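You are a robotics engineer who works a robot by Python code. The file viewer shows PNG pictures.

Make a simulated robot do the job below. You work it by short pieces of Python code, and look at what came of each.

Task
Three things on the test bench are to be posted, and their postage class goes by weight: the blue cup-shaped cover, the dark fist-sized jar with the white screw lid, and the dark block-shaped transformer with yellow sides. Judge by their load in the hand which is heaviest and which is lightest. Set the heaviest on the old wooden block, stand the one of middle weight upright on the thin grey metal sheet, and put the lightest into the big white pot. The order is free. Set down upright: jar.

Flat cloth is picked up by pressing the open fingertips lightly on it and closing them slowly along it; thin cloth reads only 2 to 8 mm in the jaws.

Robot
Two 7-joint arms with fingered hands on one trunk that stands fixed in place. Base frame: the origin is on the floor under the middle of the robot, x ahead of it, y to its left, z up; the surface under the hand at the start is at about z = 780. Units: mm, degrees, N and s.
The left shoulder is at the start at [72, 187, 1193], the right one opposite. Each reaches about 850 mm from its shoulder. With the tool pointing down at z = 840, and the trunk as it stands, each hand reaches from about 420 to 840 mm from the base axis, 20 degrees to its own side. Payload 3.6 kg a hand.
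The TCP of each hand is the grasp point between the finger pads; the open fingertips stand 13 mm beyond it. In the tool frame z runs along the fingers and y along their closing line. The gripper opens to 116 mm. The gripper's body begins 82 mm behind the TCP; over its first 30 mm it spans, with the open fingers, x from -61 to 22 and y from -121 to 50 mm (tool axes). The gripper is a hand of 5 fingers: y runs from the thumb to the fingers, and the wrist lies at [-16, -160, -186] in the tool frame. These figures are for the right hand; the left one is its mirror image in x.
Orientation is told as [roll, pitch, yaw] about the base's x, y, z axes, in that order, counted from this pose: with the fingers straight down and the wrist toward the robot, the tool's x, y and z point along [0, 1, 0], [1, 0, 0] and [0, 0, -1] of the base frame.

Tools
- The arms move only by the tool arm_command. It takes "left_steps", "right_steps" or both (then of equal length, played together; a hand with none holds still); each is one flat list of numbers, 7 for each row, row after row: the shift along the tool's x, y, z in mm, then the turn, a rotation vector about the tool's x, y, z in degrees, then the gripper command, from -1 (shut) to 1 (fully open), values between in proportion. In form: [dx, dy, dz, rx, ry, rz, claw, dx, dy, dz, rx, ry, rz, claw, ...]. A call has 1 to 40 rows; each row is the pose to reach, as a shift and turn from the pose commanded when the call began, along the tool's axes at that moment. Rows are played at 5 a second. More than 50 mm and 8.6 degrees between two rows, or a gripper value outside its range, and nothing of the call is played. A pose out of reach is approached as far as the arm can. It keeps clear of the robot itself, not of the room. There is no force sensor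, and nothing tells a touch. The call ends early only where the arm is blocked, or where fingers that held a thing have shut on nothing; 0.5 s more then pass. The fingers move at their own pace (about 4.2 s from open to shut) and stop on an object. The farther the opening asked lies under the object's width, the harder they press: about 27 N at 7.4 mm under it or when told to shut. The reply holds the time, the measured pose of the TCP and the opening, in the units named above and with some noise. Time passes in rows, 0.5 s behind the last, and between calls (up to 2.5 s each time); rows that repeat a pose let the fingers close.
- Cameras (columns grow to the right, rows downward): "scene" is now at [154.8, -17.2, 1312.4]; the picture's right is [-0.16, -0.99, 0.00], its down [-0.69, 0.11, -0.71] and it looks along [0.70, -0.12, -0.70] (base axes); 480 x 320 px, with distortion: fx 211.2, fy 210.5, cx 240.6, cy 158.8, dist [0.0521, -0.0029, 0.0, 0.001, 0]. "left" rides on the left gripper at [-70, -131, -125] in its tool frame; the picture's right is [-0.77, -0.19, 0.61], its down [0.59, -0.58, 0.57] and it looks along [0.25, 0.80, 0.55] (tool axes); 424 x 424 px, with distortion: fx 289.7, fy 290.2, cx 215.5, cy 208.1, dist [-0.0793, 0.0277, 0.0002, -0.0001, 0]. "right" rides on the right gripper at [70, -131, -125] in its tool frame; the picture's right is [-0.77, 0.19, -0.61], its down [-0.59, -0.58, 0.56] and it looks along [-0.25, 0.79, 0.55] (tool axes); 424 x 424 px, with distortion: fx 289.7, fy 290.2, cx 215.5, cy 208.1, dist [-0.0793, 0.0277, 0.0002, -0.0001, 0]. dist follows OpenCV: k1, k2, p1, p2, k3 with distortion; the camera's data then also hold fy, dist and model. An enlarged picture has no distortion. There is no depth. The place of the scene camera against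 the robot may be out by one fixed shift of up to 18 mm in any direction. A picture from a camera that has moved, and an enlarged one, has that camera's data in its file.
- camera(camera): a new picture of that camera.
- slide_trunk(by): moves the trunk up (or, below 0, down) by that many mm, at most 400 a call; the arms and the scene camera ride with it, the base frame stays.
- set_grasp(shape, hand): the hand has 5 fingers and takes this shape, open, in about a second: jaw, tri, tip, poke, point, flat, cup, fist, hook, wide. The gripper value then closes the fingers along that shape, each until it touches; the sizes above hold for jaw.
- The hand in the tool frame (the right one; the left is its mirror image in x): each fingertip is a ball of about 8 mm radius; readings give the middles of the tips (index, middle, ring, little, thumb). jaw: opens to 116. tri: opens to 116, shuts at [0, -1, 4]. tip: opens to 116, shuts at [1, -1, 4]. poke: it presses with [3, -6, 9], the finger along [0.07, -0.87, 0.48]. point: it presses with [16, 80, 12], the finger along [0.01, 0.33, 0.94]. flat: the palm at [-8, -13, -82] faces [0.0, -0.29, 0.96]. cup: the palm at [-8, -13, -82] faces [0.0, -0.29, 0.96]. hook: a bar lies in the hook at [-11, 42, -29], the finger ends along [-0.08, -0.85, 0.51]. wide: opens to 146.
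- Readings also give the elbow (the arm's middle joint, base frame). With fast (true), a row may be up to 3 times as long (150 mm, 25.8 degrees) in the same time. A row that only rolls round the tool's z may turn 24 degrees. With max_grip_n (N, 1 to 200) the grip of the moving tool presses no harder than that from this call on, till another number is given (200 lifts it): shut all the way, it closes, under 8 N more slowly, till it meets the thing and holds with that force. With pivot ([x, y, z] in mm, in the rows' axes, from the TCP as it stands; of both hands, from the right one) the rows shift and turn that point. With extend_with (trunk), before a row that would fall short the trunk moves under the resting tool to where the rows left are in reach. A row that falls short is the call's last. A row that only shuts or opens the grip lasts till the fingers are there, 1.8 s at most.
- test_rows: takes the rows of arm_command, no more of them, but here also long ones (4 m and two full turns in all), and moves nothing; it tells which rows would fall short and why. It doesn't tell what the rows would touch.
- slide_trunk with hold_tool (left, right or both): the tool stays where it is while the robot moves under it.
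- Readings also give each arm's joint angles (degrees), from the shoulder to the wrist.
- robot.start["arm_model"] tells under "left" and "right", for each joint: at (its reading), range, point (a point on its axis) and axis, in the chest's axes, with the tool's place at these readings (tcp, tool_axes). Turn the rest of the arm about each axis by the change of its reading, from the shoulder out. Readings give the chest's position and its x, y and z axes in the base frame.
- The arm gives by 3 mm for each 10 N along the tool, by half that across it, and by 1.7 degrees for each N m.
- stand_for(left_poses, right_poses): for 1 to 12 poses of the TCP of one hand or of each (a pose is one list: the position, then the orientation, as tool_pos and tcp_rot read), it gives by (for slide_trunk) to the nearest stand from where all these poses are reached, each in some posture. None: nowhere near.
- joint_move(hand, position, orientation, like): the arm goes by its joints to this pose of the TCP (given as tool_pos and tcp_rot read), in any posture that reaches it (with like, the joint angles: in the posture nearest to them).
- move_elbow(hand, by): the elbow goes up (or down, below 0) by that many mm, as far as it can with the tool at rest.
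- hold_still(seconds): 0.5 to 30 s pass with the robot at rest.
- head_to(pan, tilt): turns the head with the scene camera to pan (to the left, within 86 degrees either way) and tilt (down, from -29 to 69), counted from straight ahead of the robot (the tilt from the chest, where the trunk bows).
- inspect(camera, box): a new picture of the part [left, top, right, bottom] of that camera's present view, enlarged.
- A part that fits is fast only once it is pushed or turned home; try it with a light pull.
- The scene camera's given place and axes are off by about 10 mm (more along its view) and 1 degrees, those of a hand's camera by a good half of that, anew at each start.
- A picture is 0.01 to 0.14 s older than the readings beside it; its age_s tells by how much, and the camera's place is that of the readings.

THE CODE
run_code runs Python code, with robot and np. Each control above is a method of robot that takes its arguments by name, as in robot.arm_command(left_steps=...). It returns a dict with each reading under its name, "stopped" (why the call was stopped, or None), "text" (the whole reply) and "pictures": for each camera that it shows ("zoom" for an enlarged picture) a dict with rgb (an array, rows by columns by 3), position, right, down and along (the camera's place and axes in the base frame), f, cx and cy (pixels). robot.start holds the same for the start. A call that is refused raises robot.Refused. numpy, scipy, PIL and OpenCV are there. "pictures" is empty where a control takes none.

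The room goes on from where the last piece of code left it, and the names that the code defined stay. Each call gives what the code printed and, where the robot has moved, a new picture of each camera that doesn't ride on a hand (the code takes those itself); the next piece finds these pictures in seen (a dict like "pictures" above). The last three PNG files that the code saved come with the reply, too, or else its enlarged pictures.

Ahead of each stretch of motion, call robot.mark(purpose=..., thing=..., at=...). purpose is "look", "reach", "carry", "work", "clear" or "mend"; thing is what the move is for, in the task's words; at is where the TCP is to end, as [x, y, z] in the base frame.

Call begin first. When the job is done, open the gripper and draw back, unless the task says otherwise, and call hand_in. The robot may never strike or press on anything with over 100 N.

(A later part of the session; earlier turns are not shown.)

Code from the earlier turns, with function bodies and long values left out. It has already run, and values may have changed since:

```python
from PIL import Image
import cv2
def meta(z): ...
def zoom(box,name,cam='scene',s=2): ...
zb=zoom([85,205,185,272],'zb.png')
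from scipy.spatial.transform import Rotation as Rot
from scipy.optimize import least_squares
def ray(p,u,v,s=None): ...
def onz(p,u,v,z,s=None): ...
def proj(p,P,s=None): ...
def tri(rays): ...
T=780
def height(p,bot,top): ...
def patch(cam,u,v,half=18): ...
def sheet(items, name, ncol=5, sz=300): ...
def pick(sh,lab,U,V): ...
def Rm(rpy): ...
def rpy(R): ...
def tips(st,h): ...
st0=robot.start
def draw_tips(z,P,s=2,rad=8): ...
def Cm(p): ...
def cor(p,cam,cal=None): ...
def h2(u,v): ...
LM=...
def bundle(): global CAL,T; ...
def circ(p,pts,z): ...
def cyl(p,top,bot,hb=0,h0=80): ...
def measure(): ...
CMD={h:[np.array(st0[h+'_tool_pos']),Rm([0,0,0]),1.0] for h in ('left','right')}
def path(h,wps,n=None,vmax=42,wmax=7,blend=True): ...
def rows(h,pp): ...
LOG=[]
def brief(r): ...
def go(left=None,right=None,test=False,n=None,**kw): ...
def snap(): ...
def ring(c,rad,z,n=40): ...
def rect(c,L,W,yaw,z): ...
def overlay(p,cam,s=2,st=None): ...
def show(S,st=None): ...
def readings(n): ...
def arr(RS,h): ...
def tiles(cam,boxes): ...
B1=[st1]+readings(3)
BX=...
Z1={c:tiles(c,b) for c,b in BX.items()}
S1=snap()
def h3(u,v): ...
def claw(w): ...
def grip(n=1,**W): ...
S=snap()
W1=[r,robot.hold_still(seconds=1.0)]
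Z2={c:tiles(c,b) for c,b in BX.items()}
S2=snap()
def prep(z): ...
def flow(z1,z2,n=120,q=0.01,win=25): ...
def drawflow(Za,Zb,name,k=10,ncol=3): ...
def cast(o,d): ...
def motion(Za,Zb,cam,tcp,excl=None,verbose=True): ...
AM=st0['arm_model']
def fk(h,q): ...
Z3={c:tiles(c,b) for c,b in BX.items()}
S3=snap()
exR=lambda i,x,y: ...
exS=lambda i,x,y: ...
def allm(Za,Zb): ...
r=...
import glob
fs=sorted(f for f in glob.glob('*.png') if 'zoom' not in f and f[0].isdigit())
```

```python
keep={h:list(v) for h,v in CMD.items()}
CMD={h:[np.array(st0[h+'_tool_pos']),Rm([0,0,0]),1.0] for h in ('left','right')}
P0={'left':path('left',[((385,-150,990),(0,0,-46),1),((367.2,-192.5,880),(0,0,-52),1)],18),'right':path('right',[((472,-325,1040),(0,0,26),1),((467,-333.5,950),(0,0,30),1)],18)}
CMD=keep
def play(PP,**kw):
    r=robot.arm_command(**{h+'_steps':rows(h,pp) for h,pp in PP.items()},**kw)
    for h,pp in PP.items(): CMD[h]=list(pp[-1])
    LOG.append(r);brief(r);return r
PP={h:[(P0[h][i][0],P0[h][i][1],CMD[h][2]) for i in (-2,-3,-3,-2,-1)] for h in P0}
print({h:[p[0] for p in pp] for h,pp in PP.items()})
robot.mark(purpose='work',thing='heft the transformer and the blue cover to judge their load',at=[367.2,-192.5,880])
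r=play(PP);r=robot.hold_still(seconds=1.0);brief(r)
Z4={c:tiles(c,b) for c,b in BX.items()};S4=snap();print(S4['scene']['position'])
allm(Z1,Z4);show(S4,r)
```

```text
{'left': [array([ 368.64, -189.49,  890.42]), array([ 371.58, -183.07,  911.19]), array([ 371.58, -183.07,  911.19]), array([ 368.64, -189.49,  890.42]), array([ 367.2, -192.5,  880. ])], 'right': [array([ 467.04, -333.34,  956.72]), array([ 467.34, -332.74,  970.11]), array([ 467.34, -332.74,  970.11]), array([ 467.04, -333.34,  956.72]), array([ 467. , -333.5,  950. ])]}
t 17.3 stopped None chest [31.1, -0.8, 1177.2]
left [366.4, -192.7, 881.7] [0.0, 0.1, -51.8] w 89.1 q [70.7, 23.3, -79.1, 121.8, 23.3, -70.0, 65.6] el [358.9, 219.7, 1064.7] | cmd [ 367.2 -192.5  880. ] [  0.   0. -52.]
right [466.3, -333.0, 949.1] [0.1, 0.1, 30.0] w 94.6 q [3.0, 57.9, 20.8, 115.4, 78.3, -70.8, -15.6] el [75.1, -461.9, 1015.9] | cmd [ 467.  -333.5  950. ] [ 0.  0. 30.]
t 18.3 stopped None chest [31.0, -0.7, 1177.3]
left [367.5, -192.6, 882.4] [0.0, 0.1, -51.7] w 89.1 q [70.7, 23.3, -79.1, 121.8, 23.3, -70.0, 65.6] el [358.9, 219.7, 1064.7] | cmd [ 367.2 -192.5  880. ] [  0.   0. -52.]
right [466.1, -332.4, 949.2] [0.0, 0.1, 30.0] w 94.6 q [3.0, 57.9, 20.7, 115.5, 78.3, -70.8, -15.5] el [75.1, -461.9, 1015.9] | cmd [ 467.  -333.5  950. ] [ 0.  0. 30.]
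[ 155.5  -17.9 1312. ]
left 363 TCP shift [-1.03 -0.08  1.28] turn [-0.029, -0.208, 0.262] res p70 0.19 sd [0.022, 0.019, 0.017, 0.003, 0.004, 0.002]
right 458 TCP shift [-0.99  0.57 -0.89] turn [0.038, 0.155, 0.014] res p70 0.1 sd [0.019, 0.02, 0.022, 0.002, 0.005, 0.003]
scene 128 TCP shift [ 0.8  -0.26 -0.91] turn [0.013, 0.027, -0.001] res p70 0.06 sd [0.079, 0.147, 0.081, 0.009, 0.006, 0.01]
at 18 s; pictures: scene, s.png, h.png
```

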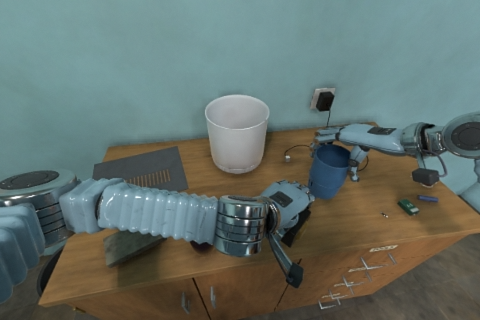

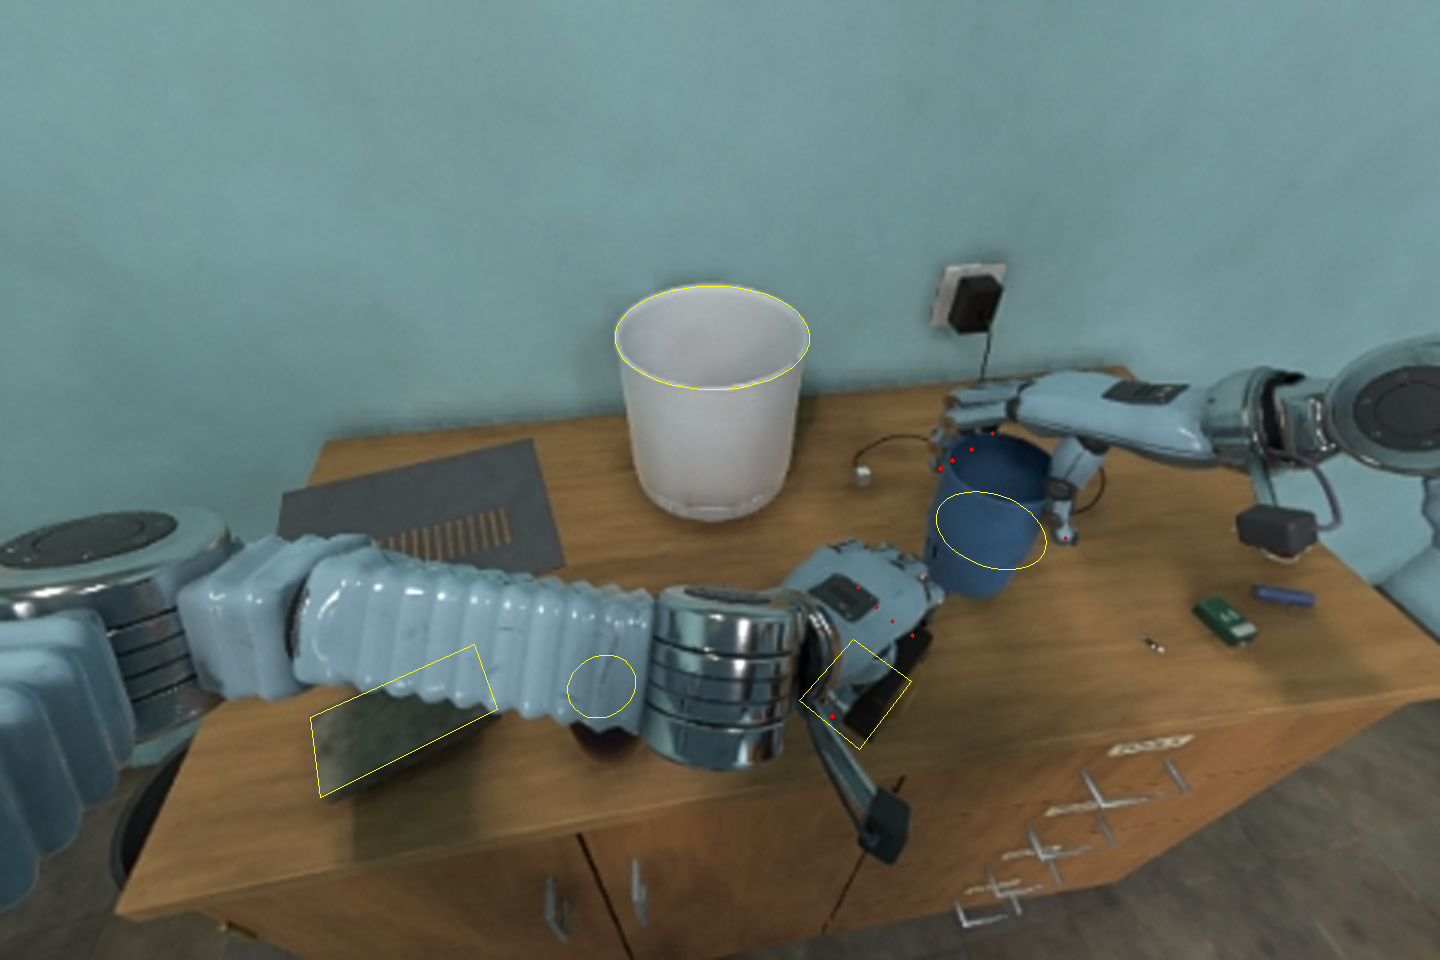

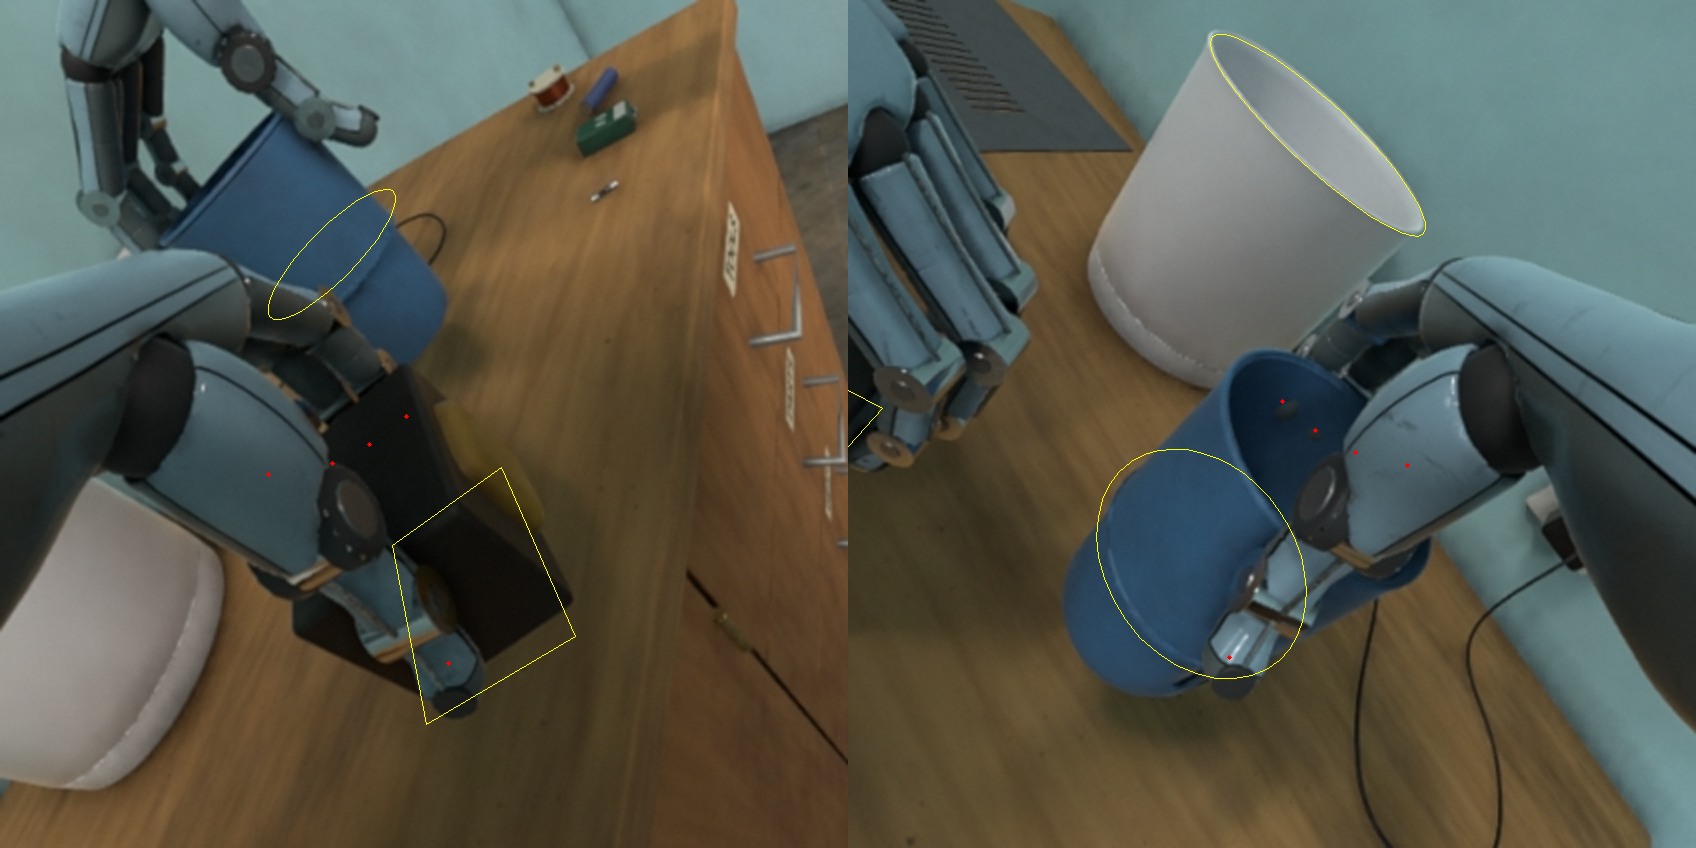

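```python
g=CMD['left'][2]
wp=[((375,-135,935),(0,0,-54),g),((402,25,955),(0,0,-61),g),((424,170,925),(0,0,-68),g),((427,191,890),(0,0,-68.6),g)]
go(left=wp+[((427,191,836),(0,0,-68.6),g)],test=True,vmax=32)
```

```text
21 {'left': np.float64(28.1)} every row is in reach
left fingertips at the last pose, as now bent (base frame): [[437.0, 143.0, 832.0], [454.0, 150.0, 832.0], [470.0, 156.0, 837.0], [484.0, 167.0, 854.0], [408.0, 240.0, 831.0]]
at 18 s; pictures: scene
```

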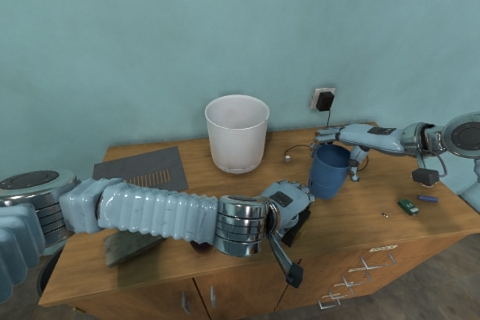

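```python
GS=[[x,y,x+96,y+64] for y in (72,134,196,256) for x in range(0,480,96)]
GR=[[20,0,130,110],[150,0,260,110],[110,100,220,210],[240,310,350,420],[0,310,110,420],[0,110,110,220],[0,210,110,320],[314,220,424,330],[314,314,424,424],[200,50,310,160]]
def full(): return {'scene':tiles('scene',GS),'right':tiles('right',GR),'snap':snap()}
F4=full();F4['st']=r
robot.mark(purpose='carry',thing='dark block-shaped transformer to the old wooden block',at=[427,191,836])
r=go(left=wp,vmax=32);r=robot.hold_still(seconds=0.5)
F5=full();F5['st']=r;show(F5['snap'],r);print(F5['snap']['scene']['position'])
a=zoom([110,160,370,420],'a.png','left')
```

```text
t 22.4 stopped None chest [31.9, -0.2, 1175.6]
left [427.8, 191.5, 888.7] [0.0, -0.2, -68.7] w 89.5 q [54.2, 91.6, -71.2, 115.7, 133.9, -29.3, -66.2] el [161.7, 486.1, 1203.4] | cmd [427. 191. 890.] [  0.    0.  -68.6]
right [465.3, -332.0, 950.4] [0.0, 0.1, 30.0] w 94.5 q [3.0, 58.0, 20.9, 115.6, 78.4, -70.9, -15.5] el [74.0, -461.3, 1016.1] | cmd [ 467.  -333.5  950. ] [ 0.  0. 30.]
[ 155.8  -16.9 1310.9]
at 23 s; pictures: scene, s.png, h.png, a.png
```

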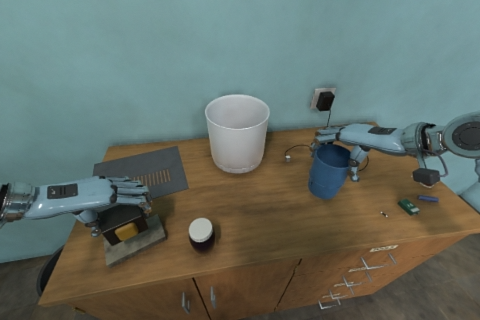

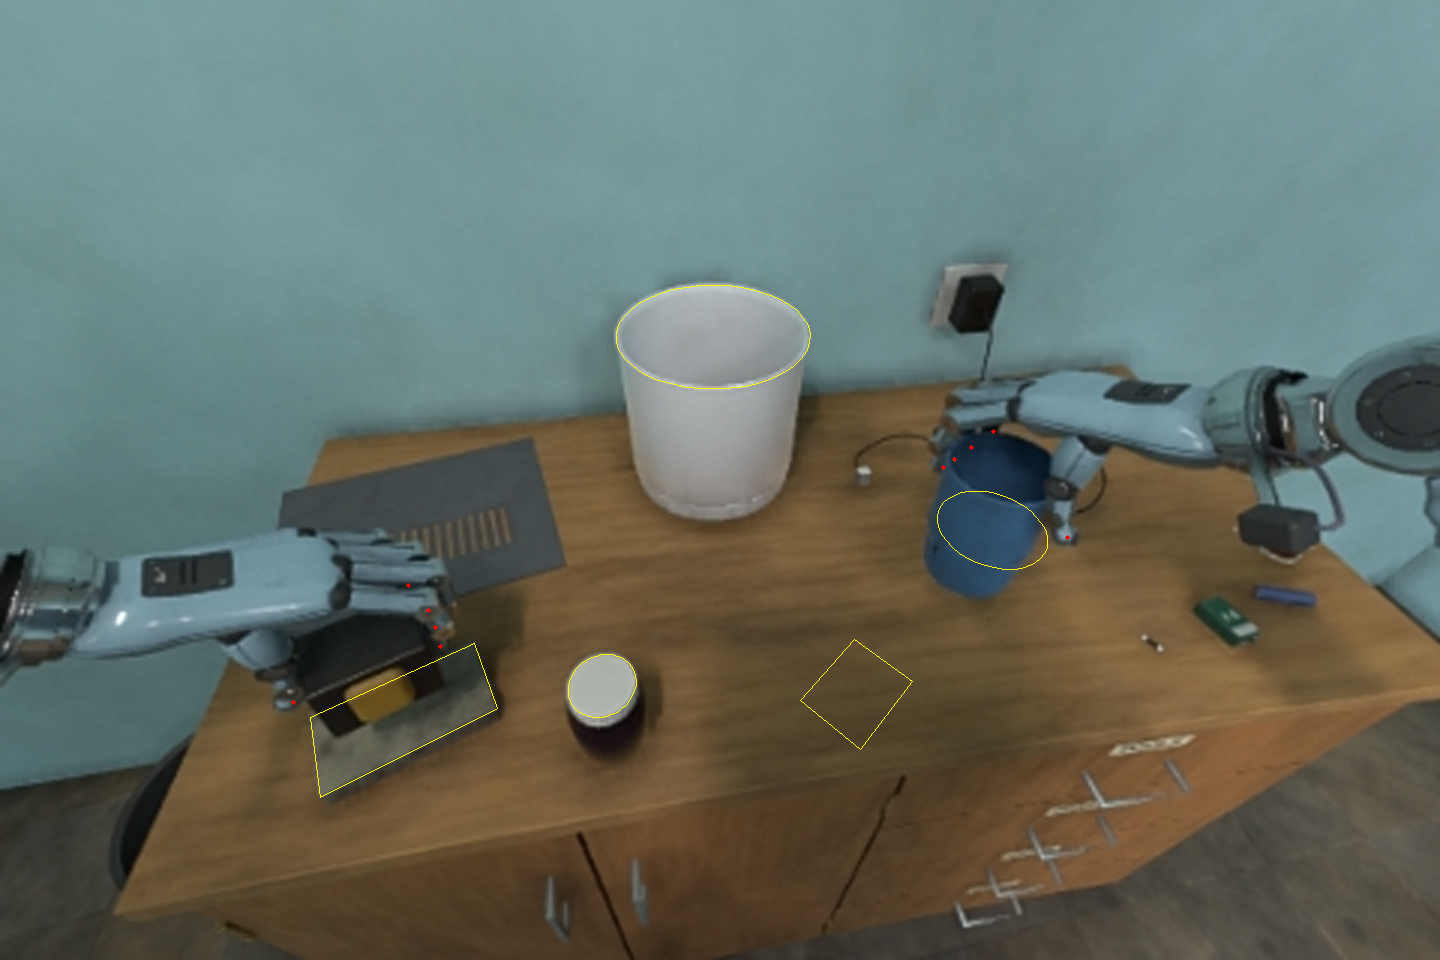

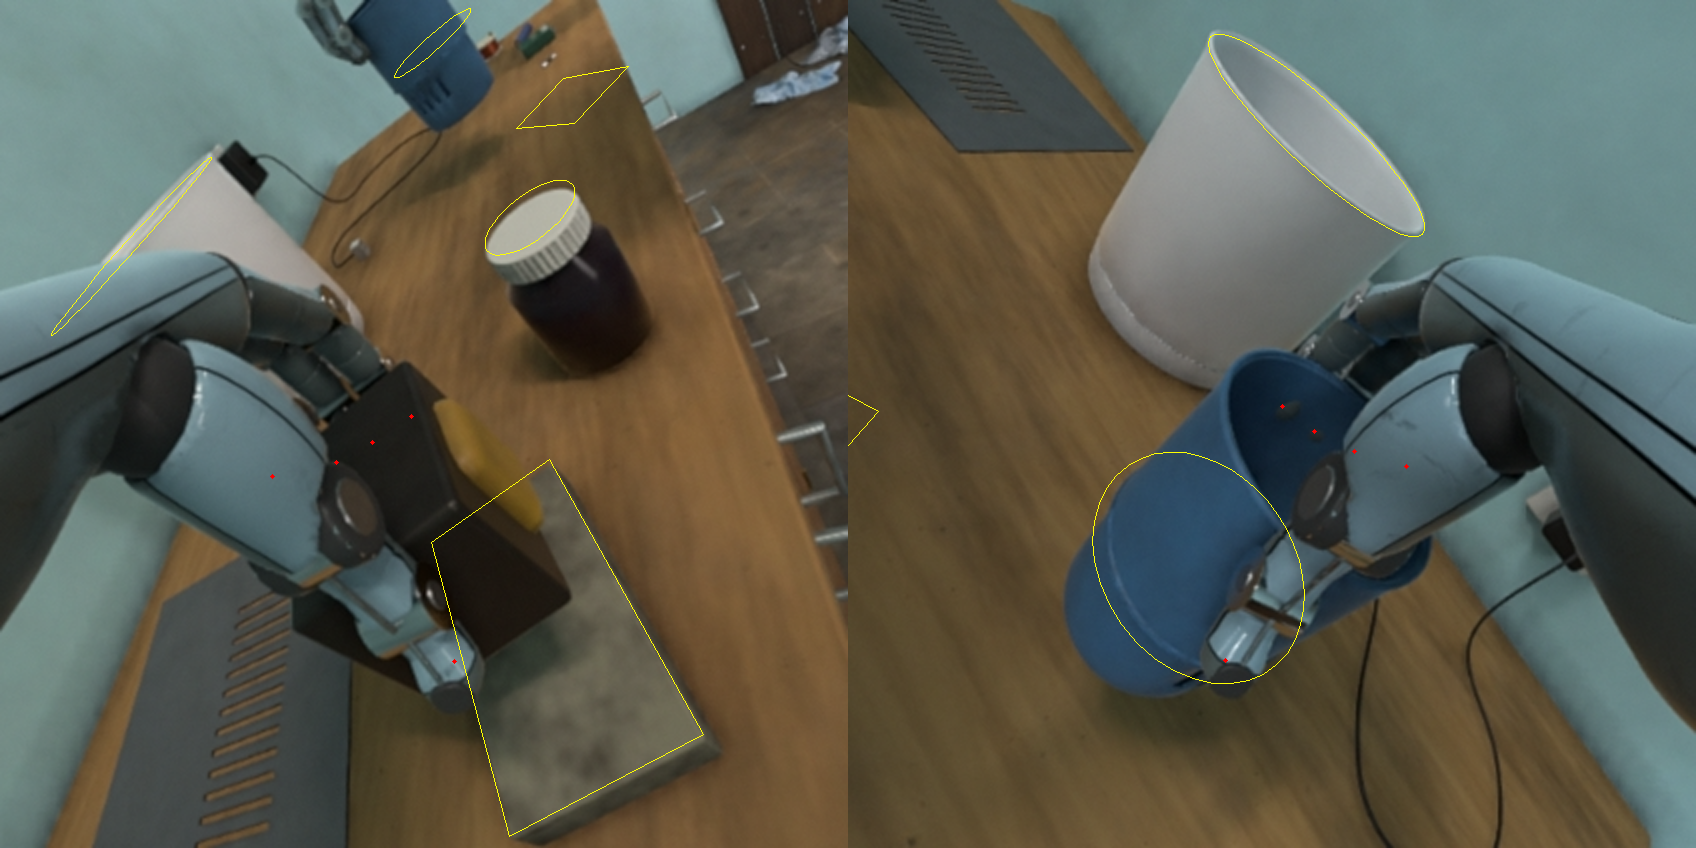

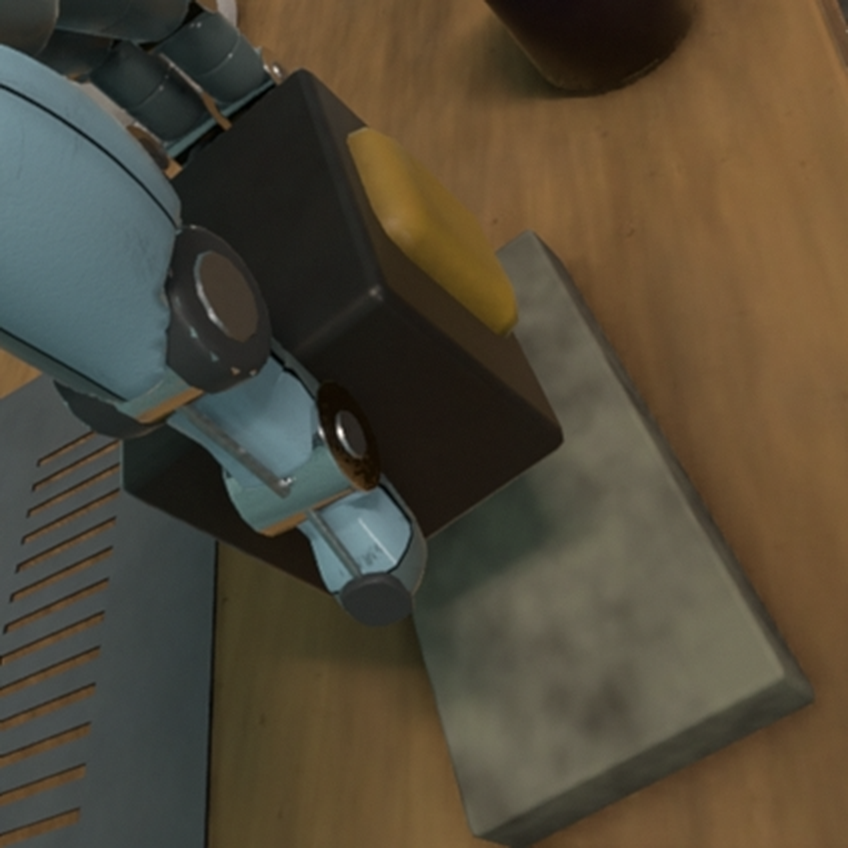

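```python
zl5=a
GL5=[[235,80,345,190],[314,0,424,110],[314,180,424,290],[260,314,370,424],[60,300,170,410],[90,50,200,160]]
F5['left']=tiles('left',GL5)
LM['b1']=(None,[('scene',zb,*h2(758,300)),('left',zl5,*h2(530,231))])
LM['b2']=(None,[('scene',zb,*h2(220,563)),('left',zl5,*h2(785,674))])
LM['b3']=(None,[('scene',zb,*h2(184,317)),('left',zl5,*h2(472,836))])
LM['b4']=(0.3,[('scene',zb,*h2(256,592)),('left',zl5,*h2(813,700))])
PT=bundle();measure()
q=cor(zl5,'left')
print('trafo near bottom corner',onz(q,564,439,889-33),'top corners',onz(q,379,292,889+23.5),onz(q,304,67,889+23.5),onz(q,120,489,889+23.5))
zj5=zoom([225,80,345,200],'a.png','left')
```

```text
cost 22.32320748677187 193 max 2.2266191141200875
{'scene': array([ 18.03,  -3.33, -31.17,   0.41,   0.23,  -0.26]), 'left': array([7.17, 6.06, 4.76, 0.4 , 0.42, 0.36]), 'right': array([ 1.72,  3.75, -2.59, -0.48, -0.23, -0.05])} 782.0175689262653 sd [1.45 1.2  0.63 0.13 0.15 0.07 0.77 0.84 1.21 0.15 0.14 0.13 0.91 0.89 1.76 0.15 0.16 0.15 1.22]
{'A': array([807.81, 109.59, 783.51]), 'B': array([584.5 ,  62.76, 783.47]), 'C': array([525.66, 344.53, 783.49]), 'D': array([749.01, 392.31, 783.58]), 'TL': array([843.37, 370.96, 782.09]), 'TR': array([ 844.51, -762.85,  782.13]), 'plug': array([ 662.47, -298.25,  799.99]), 'blk': array([492.66, 144.74, 799.54]), 't1': array([ 416.15, -198.45,  839.31]), 't2': array([ 370.67, -233.83,  838.66]), 't3': array([ 322.35, -172.46,  840.79]), 't4': array([ 323.54, -172.91,  782.55]), 't5': array([ 367.85, -137.84,  782.49]), 'b1': array([421.88, 117.28, 799.77]), 'b2': array([371.36, 242.93, 802.61]), 'b3': array([440.19, 269.79, 802.89]), 'b4': array([372.4 , 242.93, 782.18])}
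jar (array([390.32,  19.16,  88.6 ,  26.22,  30.92]), np.float64(0.6220767423683924))
cup (array([ 464.33, -328.09,  129.22,   45.89,   38.86]), np.float64(0.6618678528872621))
pot (array([ 719.11, -118.97,  196.  ,  102.45,   94.88]), np.float64(1.4154676707380531))
block (array([371.81, 242.47, 782.02]), array([371.56, 242.69, 803.19])) (array([421.35, 117.25, 782.02]), array([421.44, 117.08, 801.66]))
trafo (array([ 323.26, -173.33,  782.02]), array([ 323.25, -173.34,  838.76])) (array([ 368.1 , -137.85,  782.02]), array([ 367.96, -138.16,  840.04]))
[[ 416.69 -199.49  838.76]
 [ 370.18 -234.76  838.76]
 [ 322.65 -173.35  838.76]
 [ 368.66 -137.82  838.76]] [ 369.55 -186.36  838.76] [(np.float64(78.16966375069224), np.float64(-52.088388747511424)), (np.float64(58.37492464263823), np.float64(-142.83045607959664)), (np.float64(77.65237067726301), np.float64(127.74187492794267)), (np.float64(58.14047595015176), np.float64(37.67668509286825))]
[[490.07 143.33 803.19]
 [420.57 116.38 803.19]
 [371.31 242.62 803.19]
 [440.38 269.73 803.19]] [430.58 193.02 803.19] [(np.float64(135.82219868204427), np.float64(-68.5371830724619)), (np.float64(74.54301228158326), np.float64(-158.808764754305)), (np.float64(135.5084527219398), np.float64(111.315930979164)), (np.float64(74.19479023483429), np.float64(21.43259097976795))]
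edge [ 326.18 -116.84  782.02] [ 327.25 -285.73  782.02]
trafo near bottom corner [387.36 215.14 856.  ] top corners [388.76 214.59 912.5 ] [414.64 149.11 912.5 ] [440.11 236.74 912.5 ]
at 23 s; pictures: a.png
```

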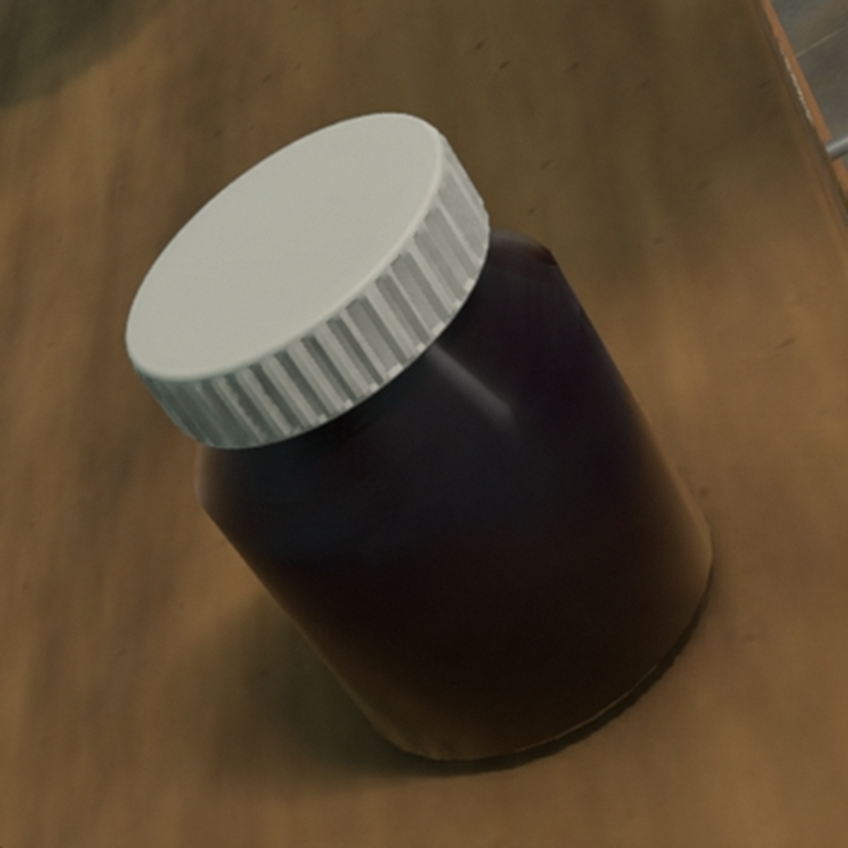

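```python
r=go(left=[((427,191.5,835.3),(0,0,-68.6),g)],n=7)
F6=full();F6['st']=r;show(F6['snap'],r);print(F6['snap']['scene']['position'])
a=zoom([85,200,185,267],'a.png','scene')
```

```text
t 24.6 stopped None chest [31.5, 0.9, 1177.2]
left [427.3, 191.4, 839.8] [0.1, -0.6, -68.5] w 89.4 q [50.1, 86.5, -73.6, 111.5, 135.3, -25.5, -73.5] el [177.3, 480.4, 1173.2] | cmd [427.  191.5 835.3] [  0.    0.  -68.6]
right [464.8, -332.0, 950.7] [0.0, 0.1, 30.0] w 94.5 q [3.0, 58.0, 20.9, 115.6, 78.3, -70.8, -15.5] el [74.0, -461.3, 1016.1] | cmd [ 467.  -333.5  950. ] [ 0.  0. 30.]
[ 154.9  -16.9 1311.4]
at 25 s; pictures: scene, s.png, h.png, a.png
```

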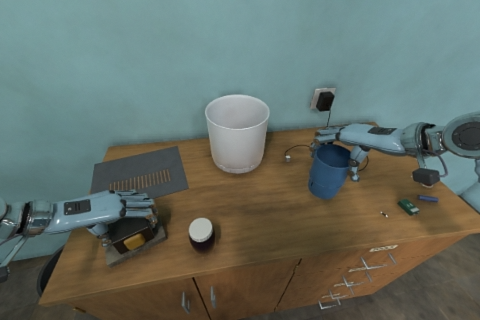

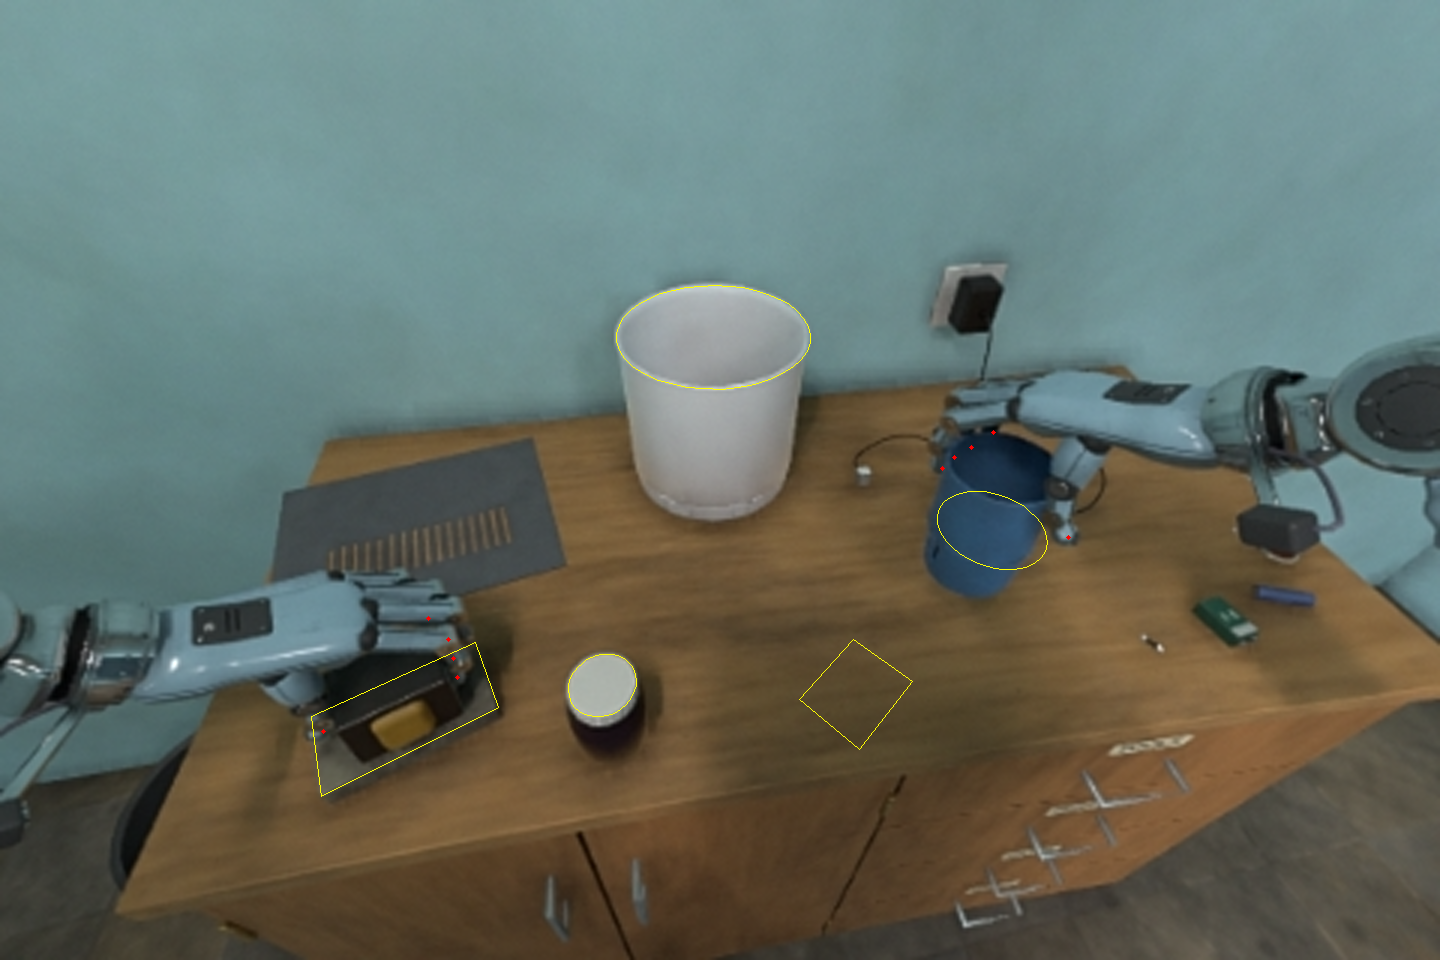

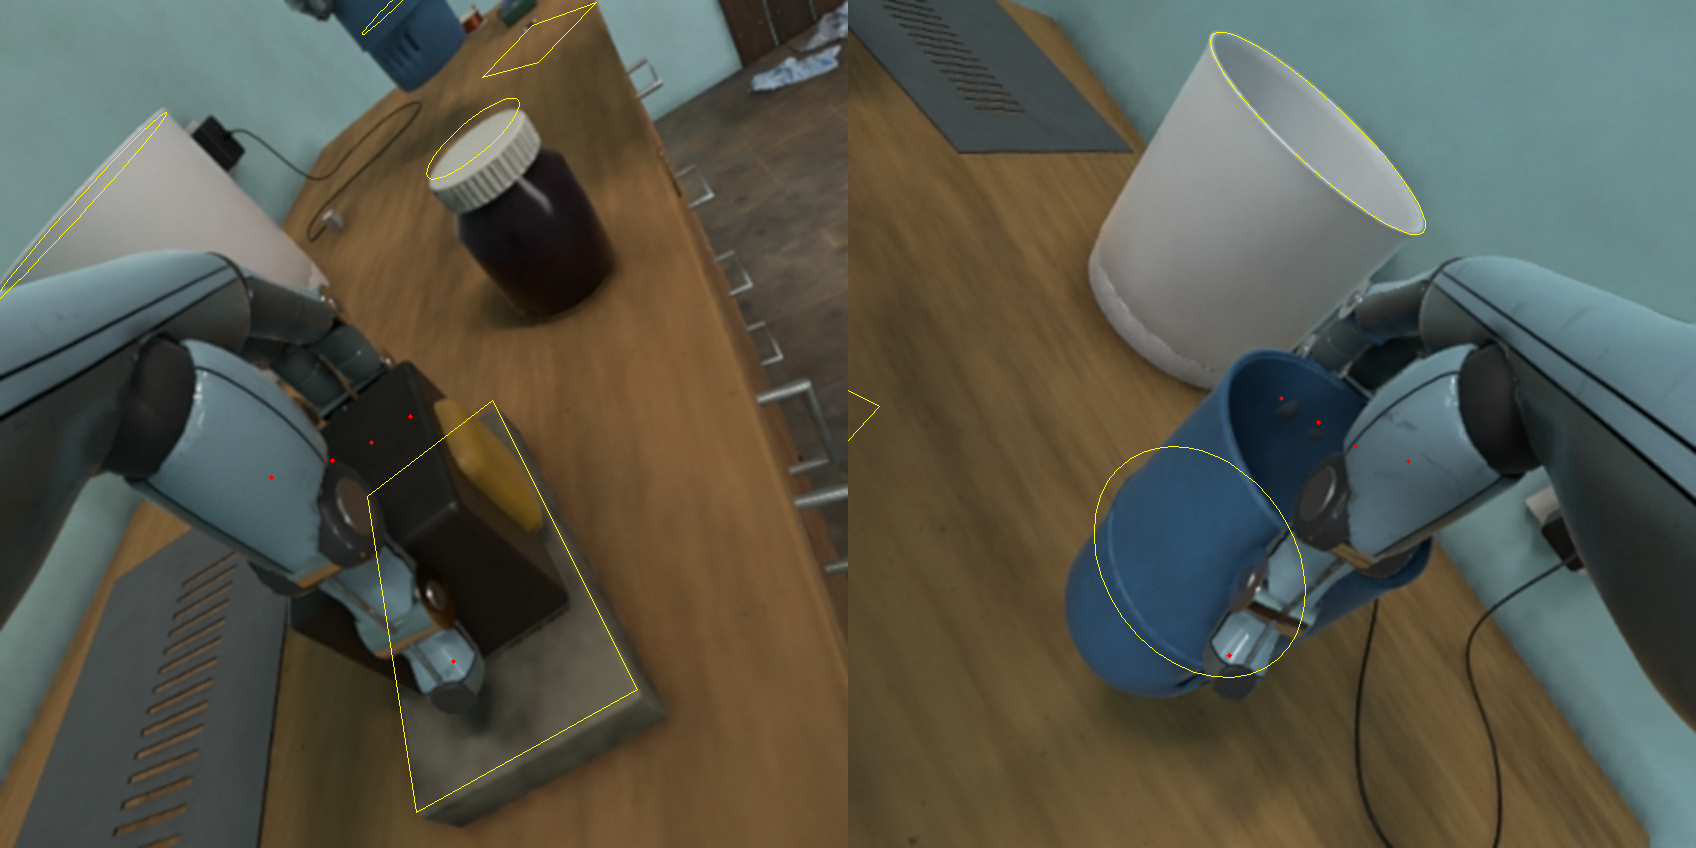

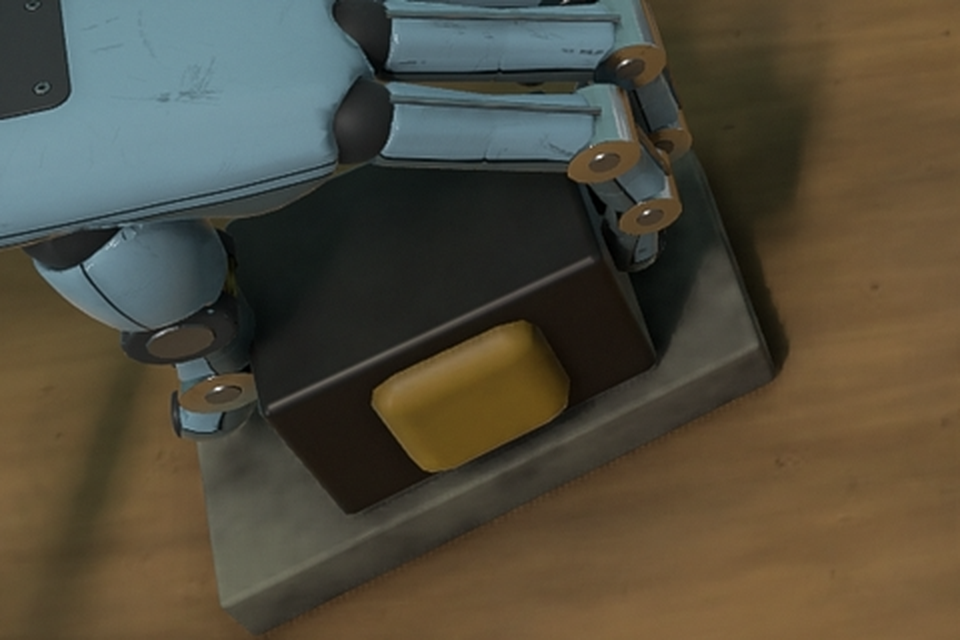

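```python
F6['left']=tiles('left',GL5)
robot.mark(purpose='clear',thing='dark block-shaped transformer',at=[427,191,890])
r=grip(left=112)
F7=full();F7['st']=r;F7['left']=tiles('left',GL5);print(F7['snap']['scene']['position'])
assert r['left_gripper_width']>104
r=go(left=[((427,191,890),(0,0,-68.6),CMD['left'][2])],n=5);r=robot.hold_still(seconds=0.5);brief(r)
F8=full();F8['st']=r;F8['left']=tiles('left',GL5);print(F8['snap']['scene']['position']);show(F8['snap'],r)
def exg(*Fs):
    # leave out picture parts that show the arms or what they hold
    segs=[]
    for F in Fs:
        st=F['st'];q=cor(F['snap']['scene'],'scene')
        for h,sx in (('left',-1),('right',1)):
            p=np.array(st[h+'_tool_pos']);R=Rm(st[h+'_tcp_rot']);w=p+R@[-16*sx,-160,-186]
            for a,b,rad in ((np.array(st[h+'_elbow']),w,95),(w,p+R@[0,20,-60],85),(p,p+R@[0,0,90],85),(w,p+R@[70*sx,-131,-125],45)):
                for t in np.linspace(0,1,8): segs.append((*(a+t*(b-a)),rad))
    segs=np.array(segs);Z=Fs[0]['scene'];Q=[cor(z,'scene') for z in Z]
    def ex(i,x,y):
        o,d=ray(Q[i],x,y,1);return (np.linalg.norm(np.cross(segs[:,:3]-o,d),axis=1)<segs[:,3]).any()
    return ex
HEAD=[155,-17,1312]
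def headm(Fa,Fb): return motion(Fa['scene'],Fb['scene'],'scene',HEAD,exg(Fa,Fb))
np.set_printoptions(precision=3)
print('8->5 (transformer load)');h85=headm(F8,F5);motion(F8['right'][:4],F5['right'][:4],'right',CMD['right'][0]);motion(F8['left'],F5['left'],'left',CMD['left'][0])
print('7->6');headm(F7,F6);motion(F7['right'][:4],F6['right'][:4],'right',CMD['right'][0]);motion(F7['left'],F6['left'],'left',[427,191,836])
print('7->8');headm(F7,F8);motion(F7['right'][:4],F8['right'][:4],'right',CMD['right'][0])
print('4->5');headm(F4,F5);motion(F4['right'][:4],F5['right'][:4],'right',CMD['right'][0],exR)
print('1->4');motion(Z1['scene'][3:],Z4['scene'][3:],'scene',HEAD,exS)
```

```text
left [[-9.0, 64.4, 4.2], [8.8, 64.2, 4.7], [26.1, 63.8, -1.2], [43.6, 64.0, -17.8], [0.2, -64.6, 4.0]]
t 26.2 stopped None chest [31.8, 0.6, 1177.0]
left [427.4, 191.4, 835.7] [0.0, -0.1, -68.6] w 113.8 q [50.7, 86.2, -74.5, 111.4, 134.2, -25.4, -72.4] el [177.2, 481.5, 1173.9] | cmd [427.  191.5 835.3] [  0.    0.  -68.6]
right [464.8, -332.5, 950.5] [0.0, 0.1, 30.0] w 94.5 q [2.9, 58.0, 20.9, 115.6, 78.3, -70.8, -15.5] el [74.0, -461.3, 1016.1] | cmd [ 467.  -333.5  950. ] [ 0.  0. 30.]
[ 155.2  -17.2 1311.2]
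t 27.6 stopped None chest [31.9, 0.6, 1177.0]
left [425.7, 191.2, 891.2] [0.1, 0.2, -68.6] w 114.1 q [55.1, 91.9, -72.1, 116.2, 133.4, -29.0, -65.6] el [166.0, 489.0, 1205.8] | cmd [427. 191. 890.] [  0.    0.  -68.6]
right [465.0, -332.3, 950.4] [0.0, 0.1, 30.0] w 94.5 q [3.0, 58.0, 20.9, 115.6, 78.3, -70.8, -15.5] el [74.0, -461.3, 1016.1] | cmd [ 467.  -333.5  950. ] [ 0.  0. 30.]
t 28.1 stopped None chest [31.8, 0.6, 1177.0]
left [425.5, 191.3, 891.2] [0.1, 0.1, -68.6] w 114.1 q [55.0, 91.9, -72.1, 116.2, 133.5, -29.0, -65.6] el [166.0, 489.0, 1205.8] | cmd [427. 191. 890.] [  0.    0.  -68.6]
right [464.9, -332.2, 950.5] [0.0, 0.1, 30.0] w 94.5 q [3.0, 58.0, 20.9, 115.6, 78.4, -70.8, -15.5] el [74.0, -461.3, 1016.1] | cmd [ 467.  -333.5  950. ] [ 0.  0. 30.]
[ 155.2  -17.2 1311.2]
8->5 (transformer load)
scene 1384 TCP shift [ 0.678  0.305 -0.282] turn [-0.014, 0.029, -0.002] res p70 0.1 sd [0.018, 0.016, 0.013, 0.001, 0.001, 0.001]
right 527 TCP shift [ 0.46   0.253 -0.145] turn [-0.019, 0.029, 0.002] res p70 0.06 sd [0.018, 0.022, 0.019, 0.002, 0.004, 0.003]
left 613 TCP shift [ 1.843  0.067 -1.126] turn [-0.21, -0.033, -0.044] res p70 0.33 sd [0.013, 0.009, 0.03, 0.002, 0.003, 0.002]
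7->6
scene 1300 TCP shift [-0.339  0.263  0.234] turn [-0.009, -0.01, 0.025] res p70 0.09 sd [0.018, 0.018, 0.015, 0.001, 0.001, 0.001]
right 514 TCP shift [-0.001  0.4    0.283] turn [-0.014, -0.024, 0.048] res p70 0.07 sd [0.018, 0.023, 0.019, 0.002, 0.004, 0.003]
left 421 TCP shift [0.398 0.151 3.605] turn [-0.481, -0.399, 0.028] res p70 0.21 sd [0.013, 0.012, 0.029, 0.001, 0.003, 0.002]
7->8
scene 1305 TCP shift [-0.029  0.049  0.012] turn [-0.0, -0.0, 0.015] res p70 0.08 sd [0.017, 0.017, 0.014, 0.001, 0.001, 0.001]
right 520 TCP shift [0.104 0.224 0.041] turn [0.003, -0.001, 0.028] res p70 0.07 sd [0.019, 0.023, 0.019, 0.002, 0.004, 0.003]
4->5
scene 722 TCP shift [ 0.343  1.045 -1.068] turn [-0.046, 0.001, -0.002] res p70 0.11 sd [0.028, 0.029, 0.018, 0.001, 0.002, 0.001]
right 465 TCP shift [-0.273  0.577  0.013] turn [-0.049, -0.004, -0.0] res p70 0.09 sd [0.019, 0.026, 0.022, 0.002, 0.004, 0.004]
1->4
scene 128 TCP shift [ 0.861 -0.297 -0.976] turn [0.013, 0.027, -0.001] res p70 0.06 sd [0.085, 0.145, 0.071, 0.009, 0.006, 0.01]
at 28 s; pictures: scene, s.png, h.png
```

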